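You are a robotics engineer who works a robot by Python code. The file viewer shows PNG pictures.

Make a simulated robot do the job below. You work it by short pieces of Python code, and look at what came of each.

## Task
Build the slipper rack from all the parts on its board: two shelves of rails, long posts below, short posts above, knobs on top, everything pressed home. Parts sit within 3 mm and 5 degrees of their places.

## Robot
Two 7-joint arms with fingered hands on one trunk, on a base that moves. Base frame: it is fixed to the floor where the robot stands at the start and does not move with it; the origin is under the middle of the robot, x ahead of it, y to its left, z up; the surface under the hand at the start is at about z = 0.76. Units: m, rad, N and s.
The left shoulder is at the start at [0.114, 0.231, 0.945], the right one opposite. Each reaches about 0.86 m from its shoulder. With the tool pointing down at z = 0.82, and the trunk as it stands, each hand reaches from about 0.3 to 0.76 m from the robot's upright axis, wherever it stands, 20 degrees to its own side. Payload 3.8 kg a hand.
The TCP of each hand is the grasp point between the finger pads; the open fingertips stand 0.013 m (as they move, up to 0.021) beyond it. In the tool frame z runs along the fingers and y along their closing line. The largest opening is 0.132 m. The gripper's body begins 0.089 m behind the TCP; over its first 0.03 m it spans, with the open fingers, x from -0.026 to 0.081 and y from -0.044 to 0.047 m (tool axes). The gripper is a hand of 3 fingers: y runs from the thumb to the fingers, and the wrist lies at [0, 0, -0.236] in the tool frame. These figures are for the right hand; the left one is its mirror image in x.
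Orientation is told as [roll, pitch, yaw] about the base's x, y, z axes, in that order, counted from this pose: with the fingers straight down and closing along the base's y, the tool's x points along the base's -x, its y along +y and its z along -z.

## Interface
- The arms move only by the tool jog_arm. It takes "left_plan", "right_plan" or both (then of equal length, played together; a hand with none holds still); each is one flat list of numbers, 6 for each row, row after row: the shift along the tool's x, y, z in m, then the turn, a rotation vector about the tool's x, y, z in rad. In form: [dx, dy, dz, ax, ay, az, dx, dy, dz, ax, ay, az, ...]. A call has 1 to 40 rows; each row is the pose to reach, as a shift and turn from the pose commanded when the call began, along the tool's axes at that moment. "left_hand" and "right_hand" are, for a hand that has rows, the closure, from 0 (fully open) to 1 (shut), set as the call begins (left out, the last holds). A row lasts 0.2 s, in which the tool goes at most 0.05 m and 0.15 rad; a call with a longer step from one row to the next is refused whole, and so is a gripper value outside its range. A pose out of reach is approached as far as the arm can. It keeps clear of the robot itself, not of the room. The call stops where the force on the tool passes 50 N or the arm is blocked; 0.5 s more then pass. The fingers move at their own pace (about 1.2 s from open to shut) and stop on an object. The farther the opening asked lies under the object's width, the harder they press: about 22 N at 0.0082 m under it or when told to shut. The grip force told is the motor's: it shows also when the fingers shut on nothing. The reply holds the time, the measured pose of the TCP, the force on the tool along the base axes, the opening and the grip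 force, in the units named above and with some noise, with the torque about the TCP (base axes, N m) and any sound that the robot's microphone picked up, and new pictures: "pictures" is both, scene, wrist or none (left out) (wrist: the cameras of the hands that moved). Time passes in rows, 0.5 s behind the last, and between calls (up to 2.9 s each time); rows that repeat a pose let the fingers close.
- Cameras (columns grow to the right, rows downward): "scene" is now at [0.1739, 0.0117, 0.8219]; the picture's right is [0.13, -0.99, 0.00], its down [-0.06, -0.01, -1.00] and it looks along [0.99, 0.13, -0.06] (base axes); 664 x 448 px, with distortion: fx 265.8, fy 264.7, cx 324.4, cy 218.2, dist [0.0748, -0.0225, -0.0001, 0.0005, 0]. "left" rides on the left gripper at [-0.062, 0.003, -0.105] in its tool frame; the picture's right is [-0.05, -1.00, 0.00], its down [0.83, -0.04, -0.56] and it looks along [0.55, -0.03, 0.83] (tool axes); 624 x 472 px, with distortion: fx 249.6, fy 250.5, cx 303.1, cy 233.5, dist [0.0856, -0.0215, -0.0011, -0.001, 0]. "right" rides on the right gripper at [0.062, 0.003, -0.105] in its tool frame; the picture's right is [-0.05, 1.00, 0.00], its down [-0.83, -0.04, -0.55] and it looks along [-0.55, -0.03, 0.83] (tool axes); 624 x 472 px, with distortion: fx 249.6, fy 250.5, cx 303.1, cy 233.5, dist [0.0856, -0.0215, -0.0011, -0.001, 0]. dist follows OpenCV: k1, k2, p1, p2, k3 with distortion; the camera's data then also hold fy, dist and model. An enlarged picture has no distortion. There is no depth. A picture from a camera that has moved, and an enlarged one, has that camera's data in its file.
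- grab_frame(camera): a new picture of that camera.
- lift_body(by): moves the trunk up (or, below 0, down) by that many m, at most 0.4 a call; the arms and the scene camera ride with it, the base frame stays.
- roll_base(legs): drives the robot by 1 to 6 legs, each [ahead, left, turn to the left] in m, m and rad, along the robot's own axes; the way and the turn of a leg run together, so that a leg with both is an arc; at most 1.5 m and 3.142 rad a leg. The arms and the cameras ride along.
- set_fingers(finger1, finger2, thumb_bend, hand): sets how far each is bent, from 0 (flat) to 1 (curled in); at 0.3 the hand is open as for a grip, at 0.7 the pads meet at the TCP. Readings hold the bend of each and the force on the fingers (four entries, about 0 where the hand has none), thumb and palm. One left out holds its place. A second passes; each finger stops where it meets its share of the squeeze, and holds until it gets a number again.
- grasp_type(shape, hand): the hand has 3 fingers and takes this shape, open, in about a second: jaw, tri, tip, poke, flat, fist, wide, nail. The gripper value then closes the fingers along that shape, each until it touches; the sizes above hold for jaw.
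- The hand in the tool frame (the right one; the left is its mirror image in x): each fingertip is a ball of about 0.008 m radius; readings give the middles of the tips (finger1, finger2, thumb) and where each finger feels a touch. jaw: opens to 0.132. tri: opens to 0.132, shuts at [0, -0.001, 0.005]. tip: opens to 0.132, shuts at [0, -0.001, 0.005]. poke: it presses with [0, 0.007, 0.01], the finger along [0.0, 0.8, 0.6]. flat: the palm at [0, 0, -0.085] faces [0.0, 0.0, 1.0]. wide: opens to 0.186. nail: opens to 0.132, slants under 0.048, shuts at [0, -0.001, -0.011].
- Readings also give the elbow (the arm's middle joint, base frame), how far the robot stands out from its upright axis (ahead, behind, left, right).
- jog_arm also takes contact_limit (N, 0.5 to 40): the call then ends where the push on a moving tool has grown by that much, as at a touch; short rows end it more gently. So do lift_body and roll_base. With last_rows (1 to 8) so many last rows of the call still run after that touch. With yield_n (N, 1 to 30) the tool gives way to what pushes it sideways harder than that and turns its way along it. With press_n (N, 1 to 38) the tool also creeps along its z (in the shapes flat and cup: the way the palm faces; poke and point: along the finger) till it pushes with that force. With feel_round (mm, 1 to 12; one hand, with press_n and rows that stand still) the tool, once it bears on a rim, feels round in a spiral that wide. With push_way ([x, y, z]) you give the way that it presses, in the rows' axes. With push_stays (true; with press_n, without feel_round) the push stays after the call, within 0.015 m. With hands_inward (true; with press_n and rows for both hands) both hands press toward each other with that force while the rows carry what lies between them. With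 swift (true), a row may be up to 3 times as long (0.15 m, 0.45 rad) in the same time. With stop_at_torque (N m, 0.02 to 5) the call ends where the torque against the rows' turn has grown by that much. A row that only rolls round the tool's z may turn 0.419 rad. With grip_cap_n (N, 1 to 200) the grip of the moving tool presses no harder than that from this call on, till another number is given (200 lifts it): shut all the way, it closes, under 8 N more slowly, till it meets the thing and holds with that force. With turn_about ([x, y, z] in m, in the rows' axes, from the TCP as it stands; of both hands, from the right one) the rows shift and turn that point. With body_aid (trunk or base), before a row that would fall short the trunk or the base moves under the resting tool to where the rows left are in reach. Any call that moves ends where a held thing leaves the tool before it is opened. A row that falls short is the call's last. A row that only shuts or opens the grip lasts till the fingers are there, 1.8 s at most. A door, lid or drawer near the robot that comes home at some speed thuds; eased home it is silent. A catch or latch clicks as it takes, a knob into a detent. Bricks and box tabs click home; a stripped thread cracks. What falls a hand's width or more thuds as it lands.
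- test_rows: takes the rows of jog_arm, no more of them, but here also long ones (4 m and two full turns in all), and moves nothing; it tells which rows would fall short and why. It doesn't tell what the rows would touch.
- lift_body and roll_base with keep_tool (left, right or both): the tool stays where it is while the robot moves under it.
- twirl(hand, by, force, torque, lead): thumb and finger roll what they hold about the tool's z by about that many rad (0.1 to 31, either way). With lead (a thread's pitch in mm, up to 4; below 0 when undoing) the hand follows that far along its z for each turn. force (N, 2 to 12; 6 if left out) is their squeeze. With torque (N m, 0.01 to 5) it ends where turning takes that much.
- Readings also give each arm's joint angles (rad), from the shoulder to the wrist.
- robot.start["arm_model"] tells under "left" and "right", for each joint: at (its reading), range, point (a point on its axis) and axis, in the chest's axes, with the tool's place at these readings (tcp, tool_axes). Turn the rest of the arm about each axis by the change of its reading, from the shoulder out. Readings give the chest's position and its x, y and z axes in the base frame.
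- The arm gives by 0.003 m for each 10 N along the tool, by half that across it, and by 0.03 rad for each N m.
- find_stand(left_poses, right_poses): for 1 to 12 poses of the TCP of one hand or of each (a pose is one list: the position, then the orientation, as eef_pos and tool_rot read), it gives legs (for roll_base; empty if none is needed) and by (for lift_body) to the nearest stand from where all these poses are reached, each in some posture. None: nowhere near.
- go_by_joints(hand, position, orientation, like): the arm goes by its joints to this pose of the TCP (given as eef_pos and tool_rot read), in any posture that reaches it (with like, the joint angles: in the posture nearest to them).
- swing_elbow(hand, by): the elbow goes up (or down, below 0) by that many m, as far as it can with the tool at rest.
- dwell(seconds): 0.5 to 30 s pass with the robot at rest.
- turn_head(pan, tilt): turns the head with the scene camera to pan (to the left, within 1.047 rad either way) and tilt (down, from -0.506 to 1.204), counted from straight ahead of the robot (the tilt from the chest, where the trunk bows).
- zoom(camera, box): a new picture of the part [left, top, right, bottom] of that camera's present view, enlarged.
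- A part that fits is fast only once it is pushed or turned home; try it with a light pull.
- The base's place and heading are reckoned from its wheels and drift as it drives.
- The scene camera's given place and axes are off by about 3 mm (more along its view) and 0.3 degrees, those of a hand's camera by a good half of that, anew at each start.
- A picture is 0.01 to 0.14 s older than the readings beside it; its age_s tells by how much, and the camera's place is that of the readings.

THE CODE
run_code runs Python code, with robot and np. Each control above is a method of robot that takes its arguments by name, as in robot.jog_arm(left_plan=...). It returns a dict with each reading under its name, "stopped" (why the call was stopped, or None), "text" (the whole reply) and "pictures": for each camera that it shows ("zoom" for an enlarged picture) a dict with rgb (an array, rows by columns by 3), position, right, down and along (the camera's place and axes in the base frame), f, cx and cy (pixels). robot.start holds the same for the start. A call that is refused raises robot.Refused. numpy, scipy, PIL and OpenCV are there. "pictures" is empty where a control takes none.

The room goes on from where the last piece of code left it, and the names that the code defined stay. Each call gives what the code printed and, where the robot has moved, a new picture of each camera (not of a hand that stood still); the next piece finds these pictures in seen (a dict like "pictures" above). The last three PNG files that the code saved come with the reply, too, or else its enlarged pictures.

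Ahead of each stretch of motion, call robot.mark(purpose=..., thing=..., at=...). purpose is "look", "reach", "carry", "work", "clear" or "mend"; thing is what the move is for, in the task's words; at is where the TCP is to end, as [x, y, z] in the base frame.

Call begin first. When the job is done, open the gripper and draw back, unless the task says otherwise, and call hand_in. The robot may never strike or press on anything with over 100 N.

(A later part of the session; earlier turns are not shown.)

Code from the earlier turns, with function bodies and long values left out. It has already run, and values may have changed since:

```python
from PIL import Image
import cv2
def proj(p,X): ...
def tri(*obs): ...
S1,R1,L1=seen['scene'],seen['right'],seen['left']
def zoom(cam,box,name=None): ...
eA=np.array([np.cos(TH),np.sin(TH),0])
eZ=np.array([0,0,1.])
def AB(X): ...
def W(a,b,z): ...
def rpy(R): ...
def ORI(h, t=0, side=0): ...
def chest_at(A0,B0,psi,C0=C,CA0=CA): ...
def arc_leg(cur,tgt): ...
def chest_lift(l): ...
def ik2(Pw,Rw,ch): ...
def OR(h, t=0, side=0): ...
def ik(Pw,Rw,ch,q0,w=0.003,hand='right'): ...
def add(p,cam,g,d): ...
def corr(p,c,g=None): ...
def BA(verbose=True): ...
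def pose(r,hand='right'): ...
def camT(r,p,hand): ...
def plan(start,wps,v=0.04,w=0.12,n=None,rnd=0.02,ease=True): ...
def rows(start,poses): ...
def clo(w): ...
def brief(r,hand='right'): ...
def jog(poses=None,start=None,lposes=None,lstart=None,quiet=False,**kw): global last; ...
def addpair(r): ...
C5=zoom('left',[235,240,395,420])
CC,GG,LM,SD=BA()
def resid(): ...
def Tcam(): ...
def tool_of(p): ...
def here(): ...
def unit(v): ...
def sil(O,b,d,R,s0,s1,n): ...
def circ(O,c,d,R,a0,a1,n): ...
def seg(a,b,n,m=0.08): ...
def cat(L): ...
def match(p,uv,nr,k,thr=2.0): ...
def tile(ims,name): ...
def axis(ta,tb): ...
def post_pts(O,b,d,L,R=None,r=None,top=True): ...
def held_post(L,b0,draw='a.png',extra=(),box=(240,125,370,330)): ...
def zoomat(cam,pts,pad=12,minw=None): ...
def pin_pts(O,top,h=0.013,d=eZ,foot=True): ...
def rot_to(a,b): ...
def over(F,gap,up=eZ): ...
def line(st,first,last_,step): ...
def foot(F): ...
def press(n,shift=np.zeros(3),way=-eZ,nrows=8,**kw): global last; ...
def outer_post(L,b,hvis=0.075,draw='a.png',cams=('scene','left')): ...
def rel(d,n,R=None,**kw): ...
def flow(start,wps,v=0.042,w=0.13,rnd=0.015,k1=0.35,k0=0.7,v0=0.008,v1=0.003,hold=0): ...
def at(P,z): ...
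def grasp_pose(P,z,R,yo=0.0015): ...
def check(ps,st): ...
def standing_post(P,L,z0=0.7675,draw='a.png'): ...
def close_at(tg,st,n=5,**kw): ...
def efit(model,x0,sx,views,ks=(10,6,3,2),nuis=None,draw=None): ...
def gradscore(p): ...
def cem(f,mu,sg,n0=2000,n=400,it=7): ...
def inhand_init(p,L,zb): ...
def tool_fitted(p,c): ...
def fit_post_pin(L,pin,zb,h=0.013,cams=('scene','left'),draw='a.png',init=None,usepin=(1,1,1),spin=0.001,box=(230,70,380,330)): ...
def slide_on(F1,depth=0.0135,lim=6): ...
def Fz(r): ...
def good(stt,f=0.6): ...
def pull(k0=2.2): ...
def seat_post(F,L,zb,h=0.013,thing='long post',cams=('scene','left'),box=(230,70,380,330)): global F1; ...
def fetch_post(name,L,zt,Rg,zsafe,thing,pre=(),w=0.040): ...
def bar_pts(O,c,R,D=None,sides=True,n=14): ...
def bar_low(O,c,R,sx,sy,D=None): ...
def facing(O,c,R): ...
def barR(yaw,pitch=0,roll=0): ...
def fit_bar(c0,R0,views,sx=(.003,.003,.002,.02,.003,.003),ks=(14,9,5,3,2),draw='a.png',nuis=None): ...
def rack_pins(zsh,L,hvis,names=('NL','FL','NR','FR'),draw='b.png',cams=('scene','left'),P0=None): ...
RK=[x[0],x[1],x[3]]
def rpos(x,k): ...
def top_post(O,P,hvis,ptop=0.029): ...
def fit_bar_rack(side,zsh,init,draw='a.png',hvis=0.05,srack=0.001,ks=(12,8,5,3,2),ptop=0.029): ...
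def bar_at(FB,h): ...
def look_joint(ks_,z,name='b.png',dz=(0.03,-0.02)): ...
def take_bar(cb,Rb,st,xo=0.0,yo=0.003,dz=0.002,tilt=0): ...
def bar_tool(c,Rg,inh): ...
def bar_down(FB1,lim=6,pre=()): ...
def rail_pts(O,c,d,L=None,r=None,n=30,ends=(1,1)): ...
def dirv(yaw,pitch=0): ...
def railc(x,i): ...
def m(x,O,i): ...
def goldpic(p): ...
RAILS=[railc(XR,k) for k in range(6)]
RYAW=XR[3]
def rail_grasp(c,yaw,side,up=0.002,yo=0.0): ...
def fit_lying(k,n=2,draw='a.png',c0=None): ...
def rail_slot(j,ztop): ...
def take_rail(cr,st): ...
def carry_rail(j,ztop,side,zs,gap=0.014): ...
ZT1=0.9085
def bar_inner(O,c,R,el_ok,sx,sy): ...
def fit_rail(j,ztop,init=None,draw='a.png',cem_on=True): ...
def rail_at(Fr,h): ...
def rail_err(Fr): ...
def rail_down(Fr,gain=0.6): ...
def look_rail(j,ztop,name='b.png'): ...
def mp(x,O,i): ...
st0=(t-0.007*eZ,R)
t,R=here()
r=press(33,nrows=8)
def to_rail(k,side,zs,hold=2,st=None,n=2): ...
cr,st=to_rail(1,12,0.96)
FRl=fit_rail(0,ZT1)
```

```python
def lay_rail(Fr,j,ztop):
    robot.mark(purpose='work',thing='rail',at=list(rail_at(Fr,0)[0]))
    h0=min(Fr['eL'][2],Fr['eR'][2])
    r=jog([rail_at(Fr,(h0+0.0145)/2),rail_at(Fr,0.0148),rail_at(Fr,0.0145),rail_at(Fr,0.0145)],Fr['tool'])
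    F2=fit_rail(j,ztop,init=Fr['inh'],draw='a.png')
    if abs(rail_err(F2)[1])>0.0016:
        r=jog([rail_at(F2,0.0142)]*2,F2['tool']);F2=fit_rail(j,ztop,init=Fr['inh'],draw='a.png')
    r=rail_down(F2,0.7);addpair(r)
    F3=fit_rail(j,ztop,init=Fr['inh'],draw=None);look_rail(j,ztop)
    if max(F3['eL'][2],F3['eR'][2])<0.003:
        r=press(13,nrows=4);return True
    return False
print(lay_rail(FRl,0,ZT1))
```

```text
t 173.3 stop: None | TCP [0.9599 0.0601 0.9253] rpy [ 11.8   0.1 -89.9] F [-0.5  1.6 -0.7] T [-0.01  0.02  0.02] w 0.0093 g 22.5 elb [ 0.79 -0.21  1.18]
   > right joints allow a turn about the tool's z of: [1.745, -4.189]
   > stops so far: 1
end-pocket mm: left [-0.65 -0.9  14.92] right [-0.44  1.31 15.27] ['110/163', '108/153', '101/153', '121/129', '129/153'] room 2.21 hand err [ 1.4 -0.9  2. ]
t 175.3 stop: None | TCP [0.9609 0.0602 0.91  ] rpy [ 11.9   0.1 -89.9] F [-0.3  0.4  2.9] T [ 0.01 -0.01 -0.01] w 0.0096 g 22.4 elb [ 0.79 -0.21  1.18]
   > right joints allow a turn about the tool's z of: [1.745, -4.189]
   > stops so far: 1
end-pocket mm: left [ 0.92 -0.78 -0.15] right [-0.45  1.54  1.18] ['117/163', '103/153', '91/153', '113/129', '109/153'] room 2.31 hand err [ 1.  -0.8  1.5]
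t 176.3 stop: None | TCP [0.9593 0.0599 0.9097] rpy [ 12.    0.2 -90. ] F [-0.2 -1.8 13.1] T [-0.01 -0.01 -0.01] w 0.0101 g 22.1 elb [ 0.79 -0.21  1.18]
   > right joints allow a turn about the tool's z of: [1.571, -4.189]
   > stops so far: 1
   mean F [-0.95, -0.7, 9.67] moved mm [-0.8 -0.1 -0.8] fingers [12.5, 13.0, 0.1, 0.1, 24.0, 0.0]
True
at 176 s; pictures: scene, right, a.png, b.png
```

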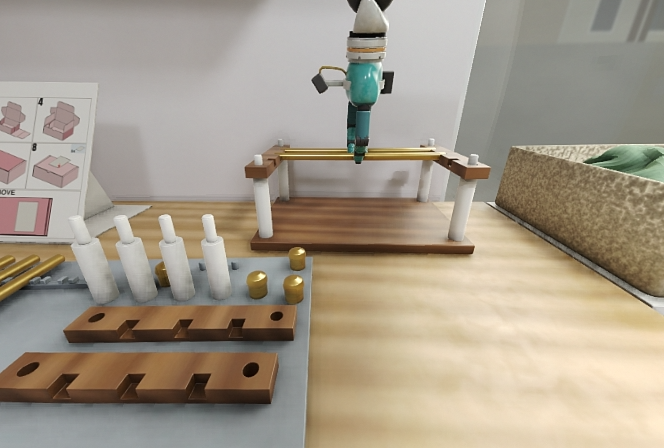

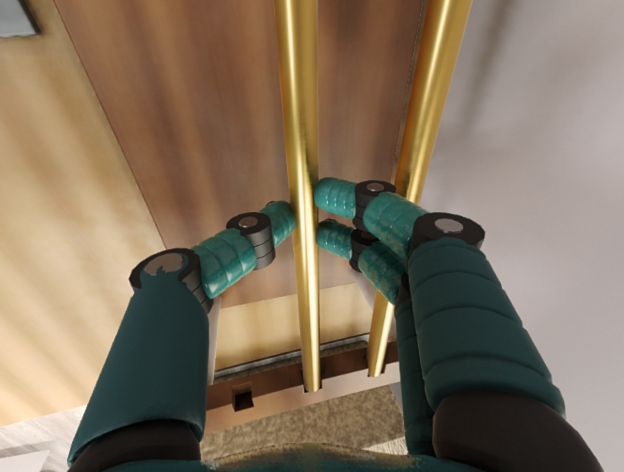

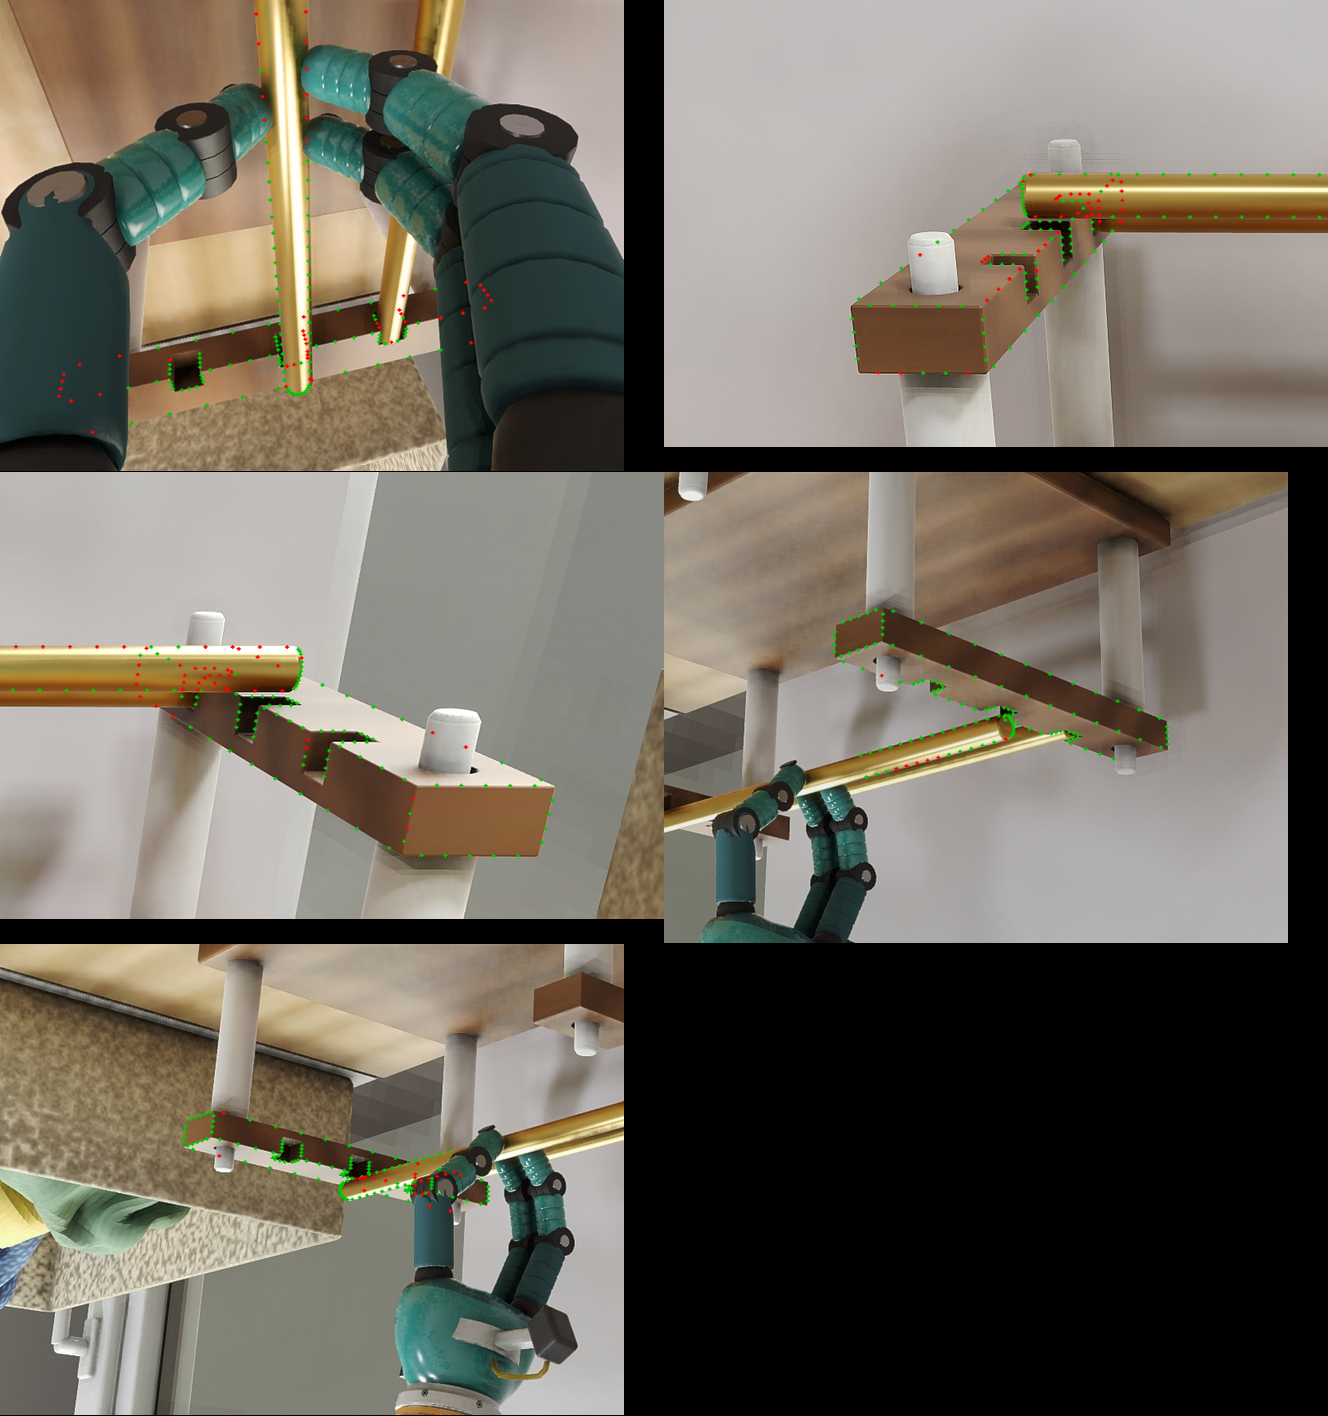

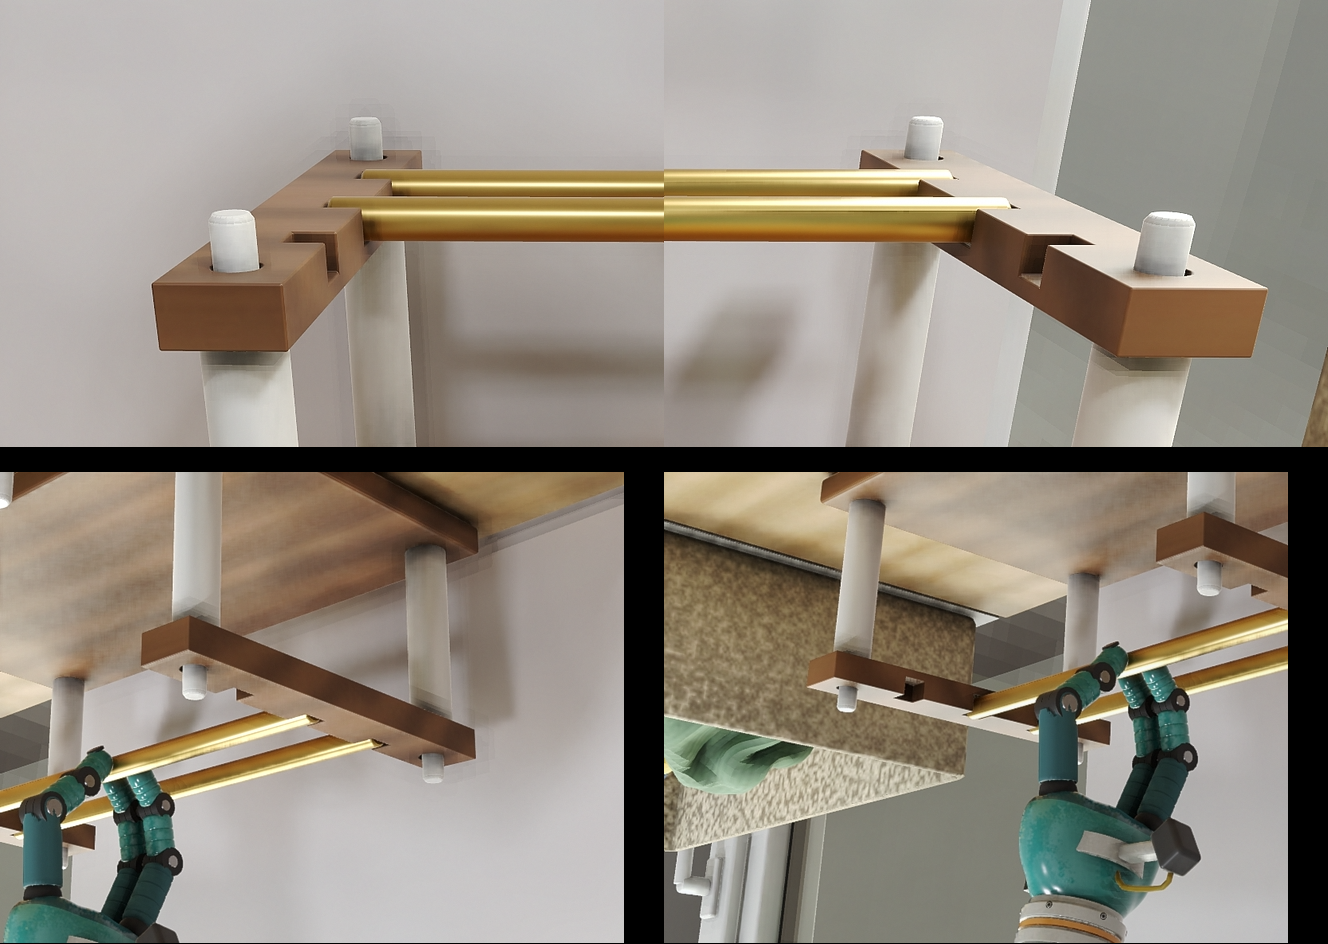

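```python
def leave(st,sag): return (st[0]-sag*eZ,st[1]),[(st[0]-0.3*sag*eZ,st[1]),st]
def to_rail(k,side,zs,sag=0.0,n=2,w=0.023):
    st=here();g=rail_grasp(RAILS[k],RYAW,side);hov=(g[0]+0.026*eZ,g[1]);s0,pre=leave(st,sag)
    ps=pre+flow(st,[(at(st[0],zs),st[1]),(at(hov[0],max(0.94,zs-0.06))+W(0.04,-0.03,0),g[1]),hov],rnd=0.018,hold=1);print(len(ps));check(ps+[g],s0)
    robot.mark(purpose='reach',thing='rail',at=list(g[0]))
    r=jog(ps,s0,right_hand=clo(w));addpair(r)
    cr,yr,st=fit_lying(k,n=n,draw='c.png')
    g=rail_grasp(at(cr,0.783),yr,side,up=0.0003,yo=0.0008)
    r=jog(flow(st,[g],v=0.007,v1=0.002),st,contact_limit=5);addpair(r);print(r['right_finger forces'])
    cr,yr,st=fit_lying(k,n=n,c0=cr,draw='c.png');e=st[1].T@(cr-st[0])
    if abs(e[1])>0.005 or not 0.001<e[2]<0.009: raise RuntimeError('look')
    return cr,st
def take_rail(cr,st):
    t,R=st;e=R.T@(cr-t);r=close_at((t+R@np.array([e[0],e[1]-0.0005,e[2]-0.0035]),R),st,n=4);addpair(r)
cr,st=to_rail(2,12,0.96,sag=0.0065)
take_rail(cr,st)
carry_rail(-1,ZT1,12,0.96,gap=0.010)
FRl=fit_rail(-1,ZT1);print(FRl['inh'])
```

```text
25
t 181.4 stop: None | TCP [0.6307 0.5007 0.8165] rpy [11.9  0.2  2.5] F [-0.2  0.   0.4] T [-0.03  0.01 -0.01] w 0.0235 g 0.0 elb [0.69 0.16 1.08]
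   > right joints allow a turn about the tool's z of: [2.793, -3.142]
   > stops so far: 1
rail [0.6291 0.5035 0.7846 0.0444] [0.003  0.0002 0.0006 0.0014] ['54/127'] in tool [ 0.0007 -0.0049  0.0318]
t 183.1 stop: None | TCP [0.6304 0.5008 0.7887] rpy [11.9  0.1  2.5] F [-0.3 -0.6 -0.1] T [0.02 0.03 0.01] w 0.0235 g 0.1 elb [0.68 0.16 1.06]
   > right joints allow a turn about the tool's z of: [2.793, -3.142]
   > stops so far: 1
[0.0, 0.1, 0.0, 0.0, 0.0, 0.0]
rail [0.629  0.5042 0.7838 0.0448] [0.003  0.0002 0.0004 0.0013] ['56/127'] in tool [0.0002 0.0014 0.0036]
t 184.7 stop: None | TCP [0.6293 0.5024 0.7875] rpy [12.   0.1  2.5] F [-0.   0.7 -0.9] T [-0.02 -0.02  0.04] w 0.0109 g 21.8 elb [0.69 0.16 1.06]
   > right joints allow a turn about the tool's z of: [2.793, -3.142]
   > stops so far: 1
   tips [[0.0126, 0.0133, 0.0042], [-0.0114, 0.0117, 0.0052], [-0.0002, -0.0124, 0.0026]] [9.0, 10.3, 0.0, 0.0, 19.4, 0.1]
23
t 189.5 stop: None | TCP [0.9066 0.0637 0.9293] rpy [ 11.9   0.  -90.4] F [-0.2  0.  -0.8] T [ 0.01 -0.04  0.  ] w 0.0109 g 22.2 elb [ 0.78 -0.22  1.19]
   > right joints allow a turn about the tool's z of: [1.571, -4.363]
   > stops so far: 1
[[0.0119, 0.0117, 0.0039], [-0.0114, 0.0117, 0.0052], [-0.0002, -0.0124, 0.0026]] [8.8, 10.1, 0.0, 0.0, 18.9, 0.0]
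end-pocket mm: left [ 3.15  1.11 21.89] right [-0.6   3.4  20.51] ['95/163', '85/153', '88/153', '121/129', '103/153'] room 2.24 hand err [ 1.5 -1.3  1. ]
(array([-0.0013,  0.0008,  0.0043]), array([0.9999, 0.0147, 0.0014]))
at 190 s; pictures: scene, right, c.png, a.png
```

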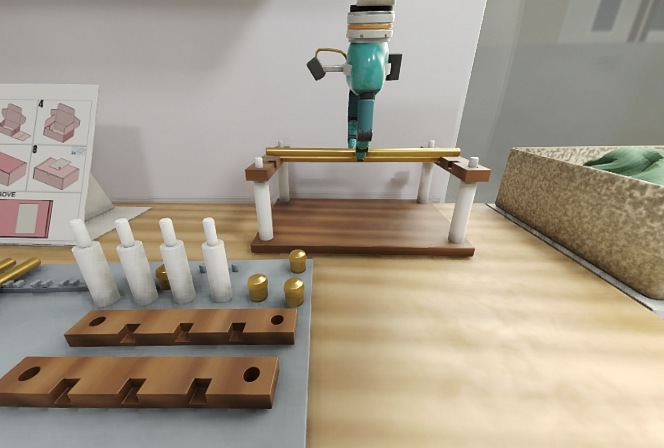

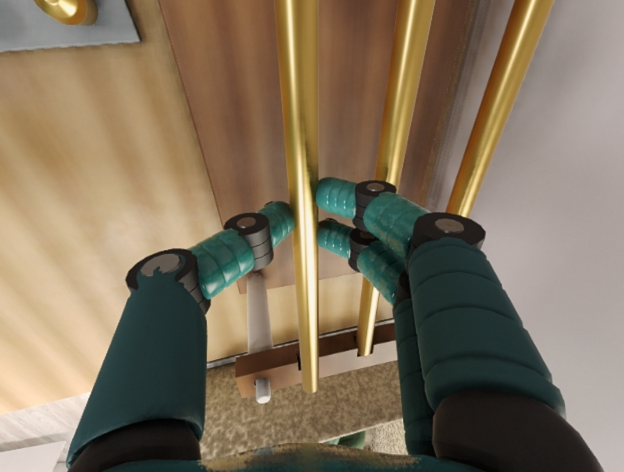

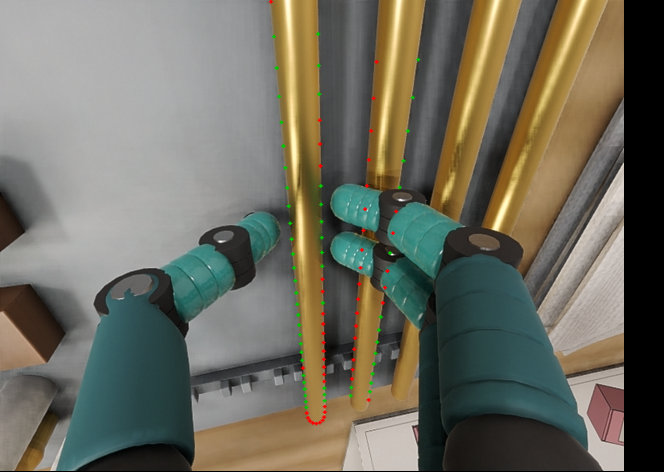

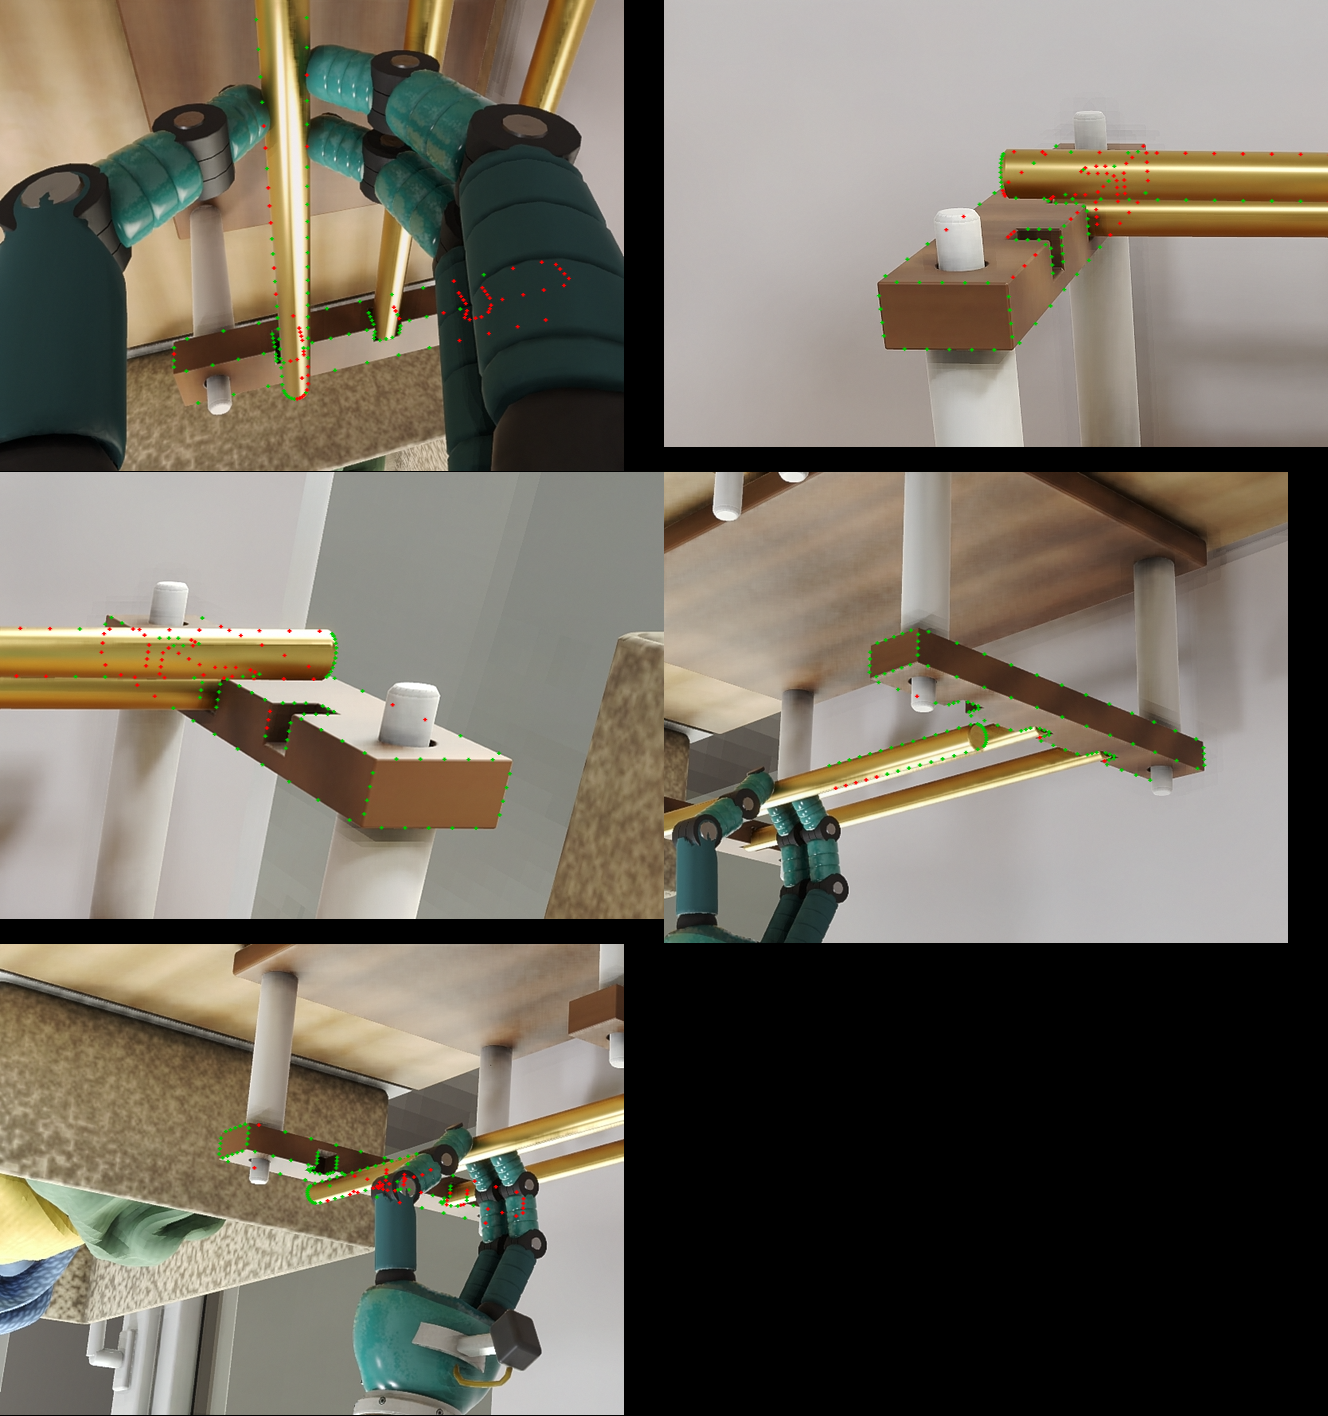

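```python
print(lay_rail(FRl,-1,ZT1))
```

```text
t 190.4 stop: None | TCP [0.9047 0.06   0.921 ] rpy [ 11.9  -0.1 -89.8] F [-0.2  0.2  0. ] T [-0.01 -0.    0.  ] w 0.0109 g 22.4 elb [ 0.78 -0.23  1.19]
   > right joints allow a turn about the tool's z of: [1.571, -4.363]
   > stops so far: 1
end-pocket mm: left [-0.05 -1.49 15.31] right [ 0.39  0.89 13.02] ['92/163', '99/153', '89/153', '121/129', '99/153'] room 2.37 hand err [ 1.7 -0.1  0.4]
t 192.3 stop: None | TCP [0.9051 0.0601 0.9073] rpy [ 11.9  -0.4 -89.8] F [-0.2 -0.5  1.4] T [-0.03 -0.01  0.  ] w 0.0109 g 21.8 elb [ 0.78 -0.22  1.18]
   > right joints allow a turn about the tool's z of: [1.571, -4.363]
   > stops so far: 1
end-pocket mm: left [ 1.93 -1.08 -0.33] right [-0.68  1.48  1.32] ['90/163', '96/153', '90/153', '108/129', '89/153'] room 2.53 hand err [ 1.3 -1.3  1.2]
t 193.3 stop: None | TCP [0.9068 0.0618 0.9072] rpy [ 12.2  -0.3 -89.8] F [-0.2 -0.8 12. ] T [-0.01 -0.03 -0.05] w 0.0113 g 21.8 elb [ 0.78 -0.22  1.18]
   > right joints allow a turn about the tool's z of: [1.571, -4.363]
   > stops so far: 1
   mean F [-0.57, -1.05, 9.27] moved mm [-1.1  0.6 -1.5] fingers [10.9, 11.8, 0.1, 0.0, 21.3, 0.0]
True
at 193 s; pictures: scene, right, a.png, b.png
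```

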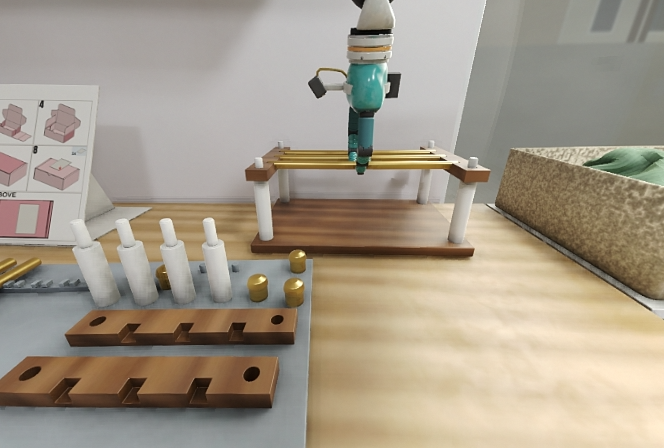

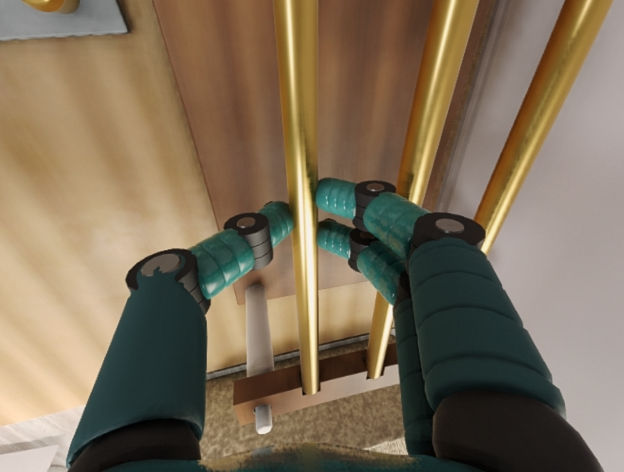

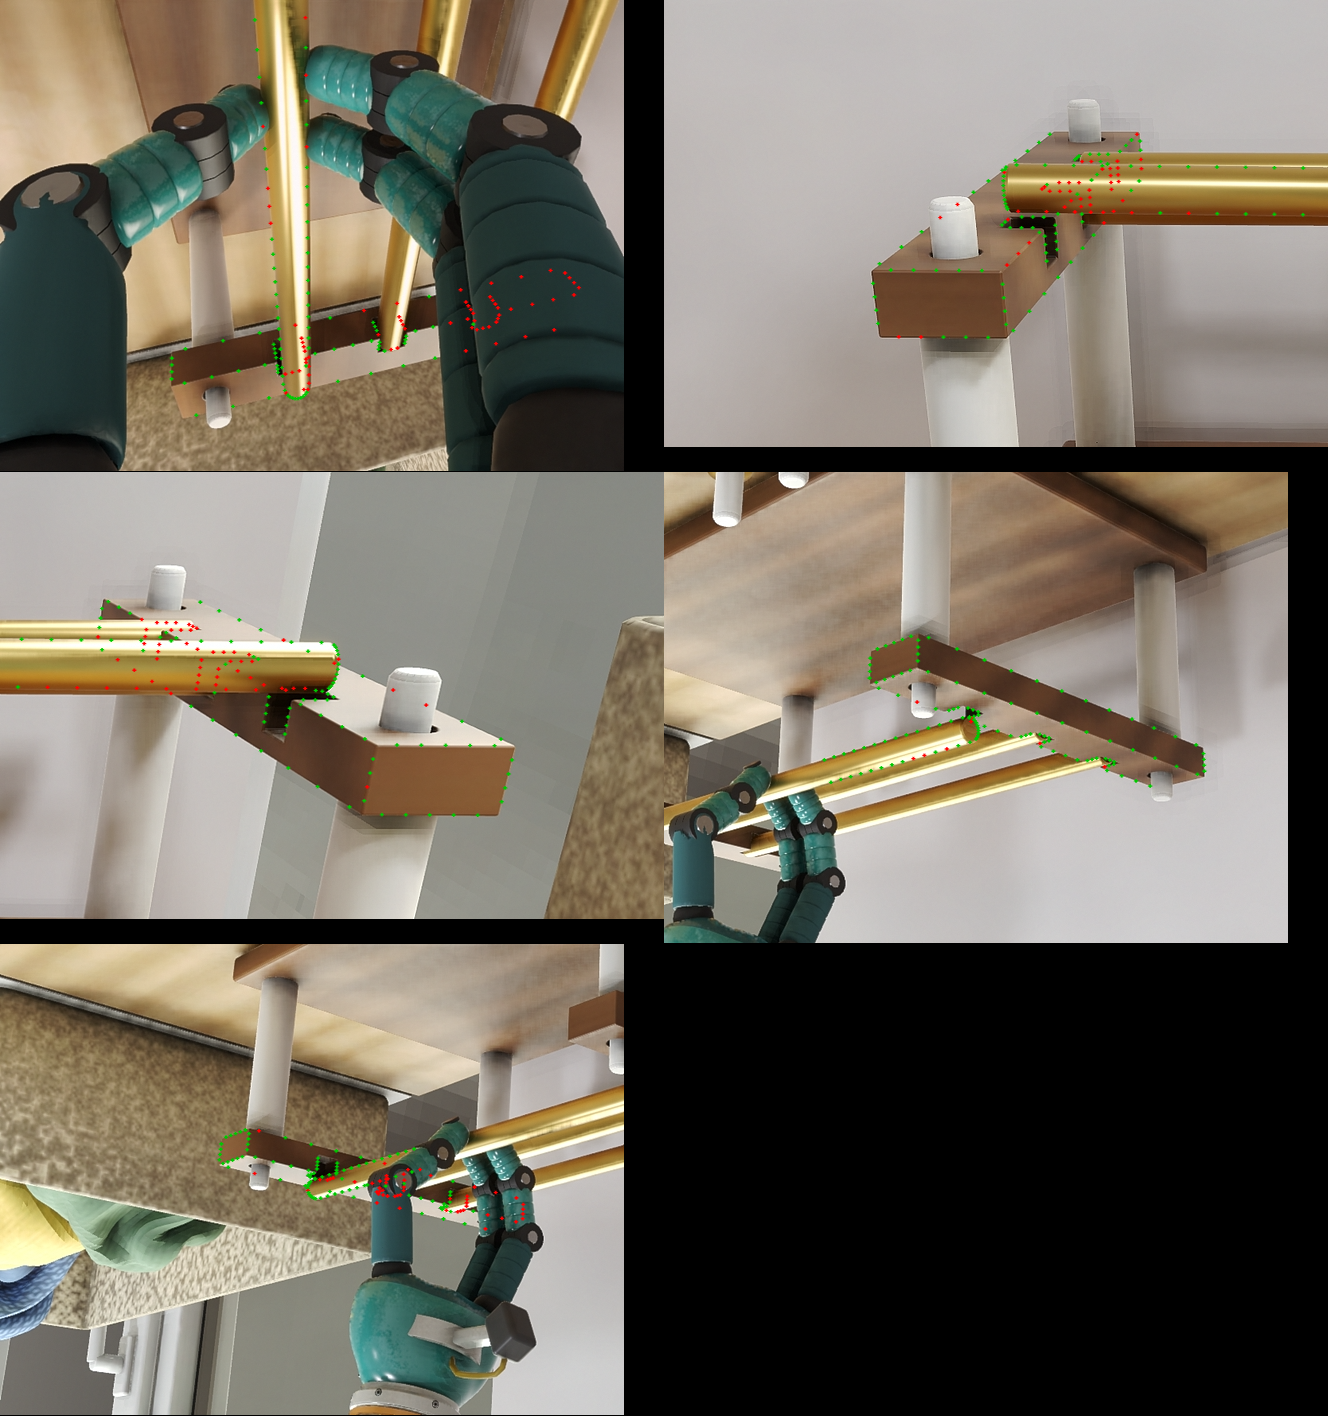

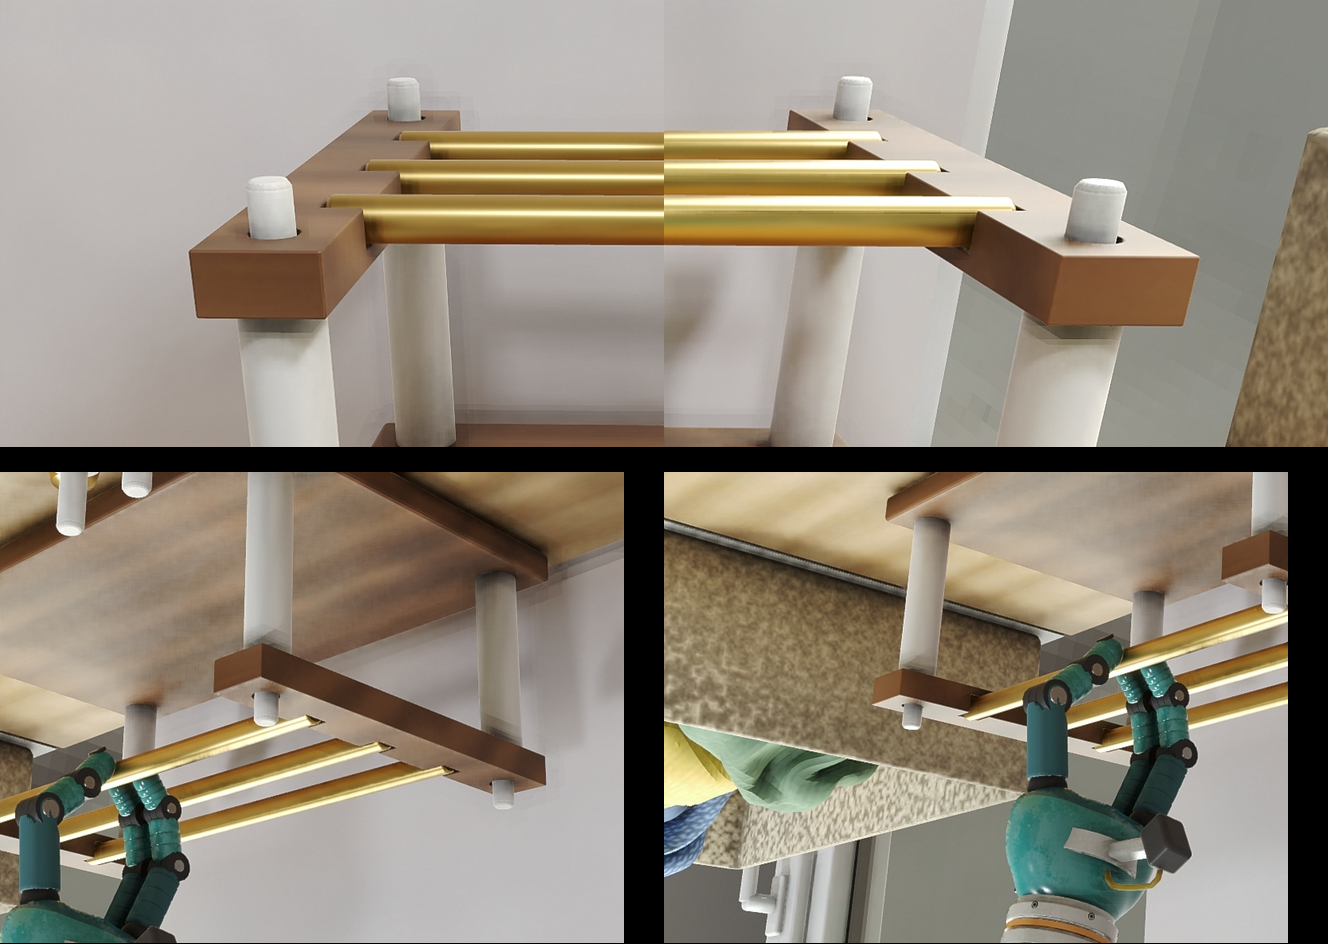

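```python
q1=corr(S1,CC['scene'],GG[0]);q5=corr(C5,CC['left'])
for a,b in [((458,104),(374,377)),((458,67),(205,403))]:
    X,e=tri((q1,*a),(q5,*b));print(AB(X),e)
t,R=here();wr=t-R[:,2]*0.236;p=zoomat('left',[wr+0.09*eZ,wr-0.08*eZ,wr+0.1*eA]);q=corr(p,CC['left'])
im=p['rgb'].copy();O=q['position'];d=unit(wr-O)
for rad,col in((0.035,(0,255,0)),(0.045,(255,0,0))):
    X,_=circ(O+eZ,wr,d,rad,0,360,60)
    for u,v in proj(q,X): cv2.circle(im,(int(u),int(v)),1,col,-1)
Image.fromarray(im).save('a.png');print(AB(wr))
```

```text
[1.1292 0.1024 1.3328] [0.0024006712988780526, 0.0024006712988777846]
[0.8721 0.0989 1.3308] [0.001570443693743026, 0.0015704436937432303]
[0.8557 0.0626 1.1377]
at 193 s; pictures: a.png
```

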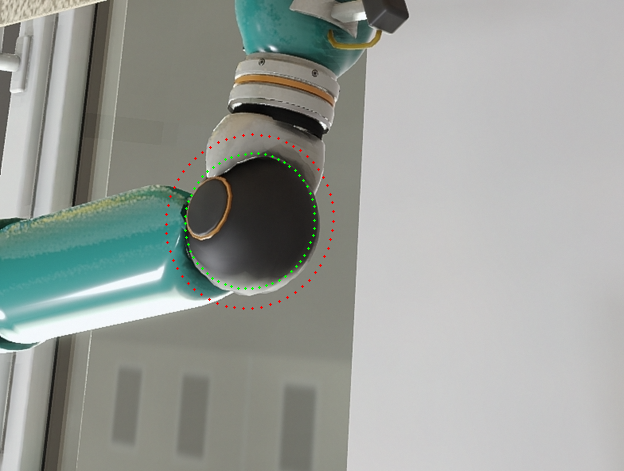

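```python
LS=0.079;LL=0.109
def shelf_gap(ps):
    g=9
    for p,R in ps:
        w=AB(p-R[:,2]*0.236);d=np.maximum([0.872-w[0],0.099-w[1],1.331-w[2]],0);g=min(g,np.linalg.norm(d)-0.038)
    return g
def check(ps,st):
    t=robot.test_rows(right_plan=rows(st,ps[:40]))['text'].split('\n')[0]
    if 'every row' not in t: raise RuntimeError(t)
    g=shelf_gap(ps)
    if g<0.014: raise RuntimeError('shelf gap %.3f'%g)
def fetch_post(name,L,zt,Rg,wps,thing,sag=0.0,w=0.040):
    st=here();g=grasp_pose(LM[name],zt,Rg,0.003);s0,pre=leave(st,sag)
    ps=pre+flow(st,list(wps(st))+[(at(g[0],0.935),Rg),g],hold=0);check(ps,s0);print(len(ps))
    robot.mark(purpose='reach',thing=thing,at=list(g[0]))
    r=jog(ps,s0,right_hand=clo(w));addpair(r)
    b,st=standing_post(LM[name],L,draw='c.png')
    tg=grasp_pose(b,zt,st[1],0.003);e=st[1].T@(tg[0]-st[0]);print('error mm (tool)',(e*1000).round(1))
    if np.linalg.norm(e[:2])>0.006: raise RuntimeError('large error')
    r=close_at(tg,st);addpair(r)
ZP1=0.9235;ZS=0.0575
def carry_post(k,Rp,gap,via=(),zs=None):
    st=here();pin=rpos(np.r_[RK[0],RK[1],ZP1,RK[2]],k);tg=grasp_pose(pin,ZP1+gap+ZS,Rp,0.001)
    ps=flow(st,[(at(st[0],0.90),st[1])]+list(via)+[tg],hold=1,rnd=0.015);check(ps,st);print(len(ps),'shelf gap',shelf_gap(ps))
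    robot.mark(purpose='carry',thing='short post',at=list(at(tg[0],0.971)))
    r=jog(ps,st);addpair(r)
    return fit_post_pin(LS,pin,ZS,h=0.015,draw='b.png',spin=0.0015)
fetch_post('s1',LS,0.825,OR(-90),lambda st:[(at(st[0],0.962),st[1]),(W(0.80,0.27,0.962),OR(-90))],'short post',sag=0.006,w=0.038)
F=carry_post('FR',OR(-90),0.042,via=[(W(0.735,0.36,1.015),OR(-90)),(W(0.80,0.22,1.028),OR(-90))]);print(F['bt'],F['dt'])
```

```text
21
t 197.8 stop: None | TCP [0.7131 0.3917 0.8271] rpy [ -0.2  -0.2 -89.8] F [ 0.5 -0.1  0.3] T [ 0.   -0.01 -0.02] w 0.0371 g 0.1 elb [0.75 0.09 1.09]
   > right joints allow a turn about the tool's z of: [1.222, -4.712]
   > stops so far: 1
post [0.7207 0.3928 0.7676] ['50/80']
error mm (tool) [ 0.3  4.4 -2. ]
t 199.3 stop: None | TCP [0.7184 0.3922 0.8309] rpy [ -0.2  -0.2 -89.8] F [ 0.2 -0.3  0. ] T [-0.01 -0.    0.  ] w 0.0136 g 22.1 elb [0.75 0.09 1.09]
   > right joints allow a turn about the tool's z of: [1.222, -4.712]
   > stops so far: 1
   tips [[0.0117, 0.0158, 0.0051], [-0.0119, 0.0149, 0.0046], [0.0, -0.0153, 0.0034]] [8.2, 9.1, 0.0, 0.1, 17.2, 0.0]
25 shelf gap 0.02899999999999995
t 204.6 stop: None | TCP [ 1.053  -0.1064  1.0266] rpy [ -0.2  -0.2 -89.8] F [ 0.1 -0.2 -0.3] T [-0.02 -0.02 -0.02] w 0.0139 g 22.1 elb [ 0.78 -0.21  1.2 ]
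   > right joints allow a turn about the tool's z of: [2.443, -3.491]
   > stops so far: 1
foot [ 1.0548 -0.1034  0.9647] lean [ 2.29 -0.88] pin [ 1.0554 -0.1048  0.9238] foot-pin mm [-0.63  1.34 40.95] ['81/110', '64/72', '71/72'] hand pose err mm [-0.1 -0.8  0.4]
[0.0012 0.0017 0.0621] [-0.0182  0.037  -0.9992]
at 205 s; pictures: scene, right, c.png, b.png
```

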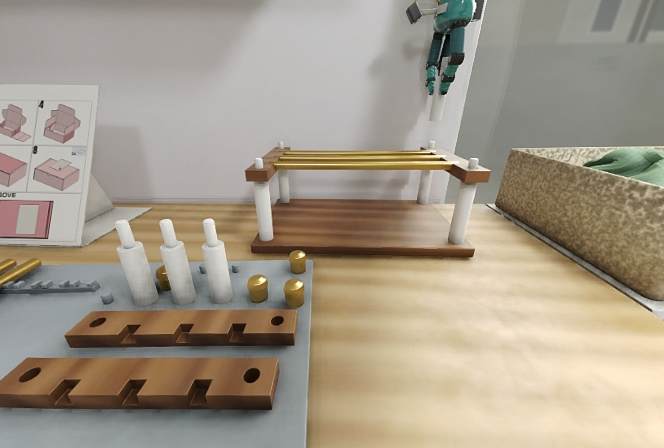

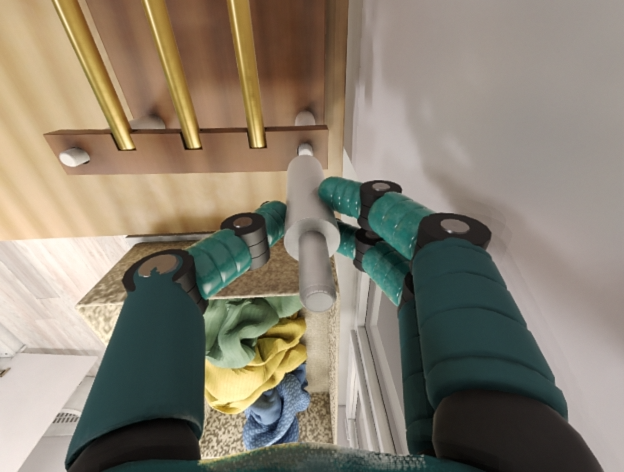

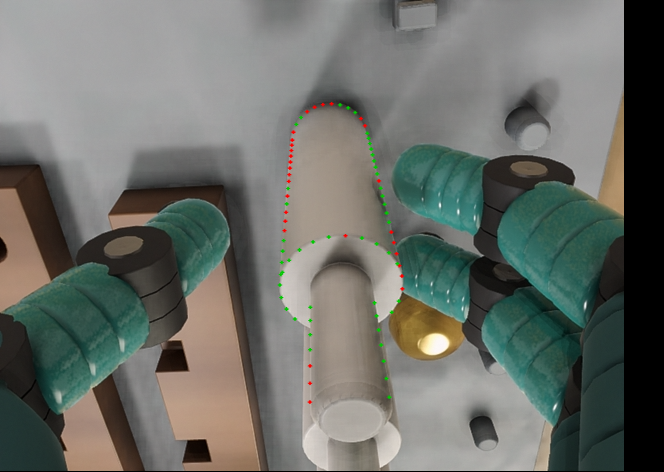

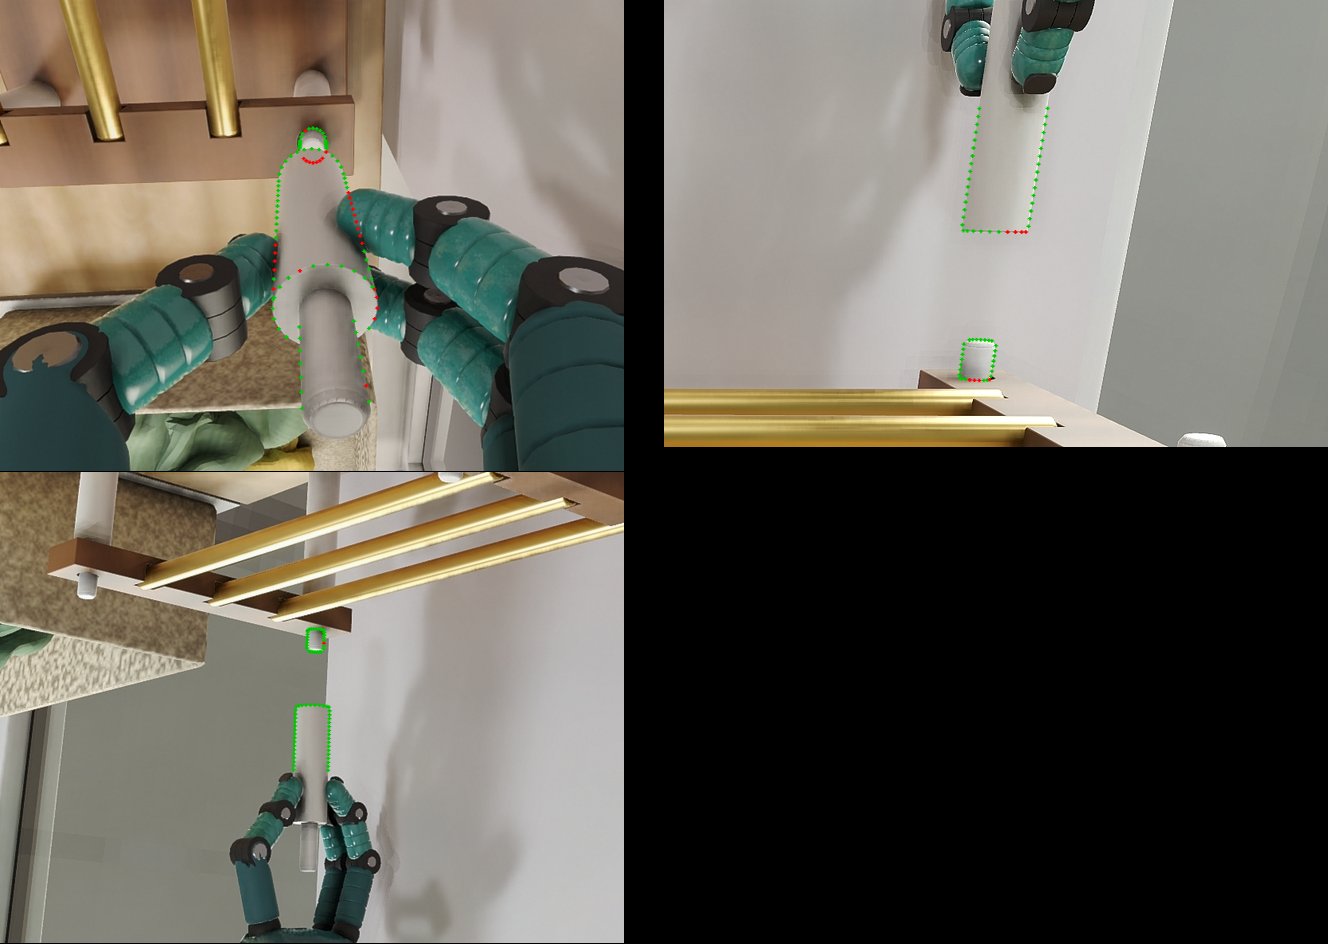

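```python
ps=flow(F['tool'],[over(F,0.005)],v=0.025,hold=1)
r=jog(ps,F['tool']);addpair(r)
F1=fit_post_pin(LS,F['pin'],ZS,h=0.015,init=F,usepin=(0,1,1),spin=0.0005,draw='b.png')
robot.mark(purpose='work',thing='short post',at=list(over(F1,-0.015)[0]))
r=slide_on(F1,depth=0.015)
J=lambda:zoomat('scene',[F1['pin']-0.01*eZ])['rgb'][120:330,200:460]
ims=[J()];x=outer_post(LS,F1['pin']-0.014*eZ,hvis=ZS-0.016)
if x[2]<F1['pin'][2]-0.010:
    for f in(5,9,20):
        r=press(f,nrows=4);ims.append(J())
        if 'snap' in r['text']: break
Image.fromarray(cv2.resize(np.concatenate(ims,1),None,fx=1.6,fy=1.6,interpolation=cv2.INTER_CUBIC)).save('c.png')
```

```text
t 205.9 stop: None | TCP [ 1.0526 -0.1069  0.9881] rpy [  1.9  -0.6 -90.3] F [ 0.7 -0.3 -0.5] T [ 0.01  0.04 -0.01] w 0.0143 g 22.2 elb [ 0.78 -0.23  1.19]
   > right joints allow a turn about the tool's z of: [2.443, -3.491]
   > stops so far: 1
foot [ 1.0559 -0.1053  0.9278] lean [-0.14 -0.08] pin [ 1.0554 -0.1048  0.9238] foot-pin mm [ 0.5  -0.52  4.  ] ['59/80', '69/72', '62/72'] hand pose err mm [-0.5 -0.7 -0.2]
t 208.2 stop: None | TCP [ 1.0516 -0.1058  0.9713] rpy [  1.9  -0.6 -90.3] F [ 0.1 -1.4  3. ] T [-0.01 -0.01  0.  ] w 0.0144 g 21.8 elb [ 0.77 -0.23  1.19]
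   > right joints allow a turn about the tool's z of: [2.443, -3.491]
   > heard: snap
   > stops so far: 1
outer: foot [ 1.0551 -0.1041  0.9097] lean [-0.31  0.74] ['37/42', '40/42']
t 209.2 stop: None | TCP [ 1.0517 -0.1063  0.9712] rpy [  1.9  -0.6 -90.3] F [ 0.6 -1.3  4.5] T [ 0.01  0.01 -0.02] w 0.0144 g 21.9 elb [ 0.78 -0.23  1.19]
   > right joints allow a turn about the tool's z of: [2.443, -3.491]
   > stops so far: 1
   mean F [-0.27, -1.85, 4.0] moved mm [ 0.  -0.5 -0. ] fingers [11.0, 13.5, 0.0, 0.0, 21.4, 0.1]
t 210.2 stop: None | TCP [ 1.0516 -0.1062  0.9709] rpy [  2.1  -0.5 -90.4] F [ 1.6 -1.5 10.1] T [-0.03 -0.01  0.01] w 0.0145 g 22.2 elb [ 0.78 -0.23  1.19]
   > right joints allow a turn about the tool's z of: [2.443, -3.491]
   > stops so far: 1
   mean F [0.15, -2.13, 7.71] moved mm [-0.3  0.6 -0.5] fingers [11.6, 14.2, 0.1, 0.0, 22.1, 0.0]
t 211.2 stop: None | TCP [ 1.0509 -0.1056  0.9708] rpy [  2.4  -0.3 -90.4] F [-0.4 -3.6 18.9] T [-0.02 -0.02 -0.03] w 0.0153 g 22.4 elb [ 0.77 -0.23  1.19]
   > right joints allow a turn about the tool's z of: [2.443, -3.491]
   > stops so far: 1
   mean F [-0.14, -2.05, 15.97] moved mm [-0.2 -1.7 -0.4] fingers [13.2, 14.6, 0.0, 0.0, 25.7, 0.0]
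at 211 s; pictures: scene, right, b.png, a.png, c.png
```

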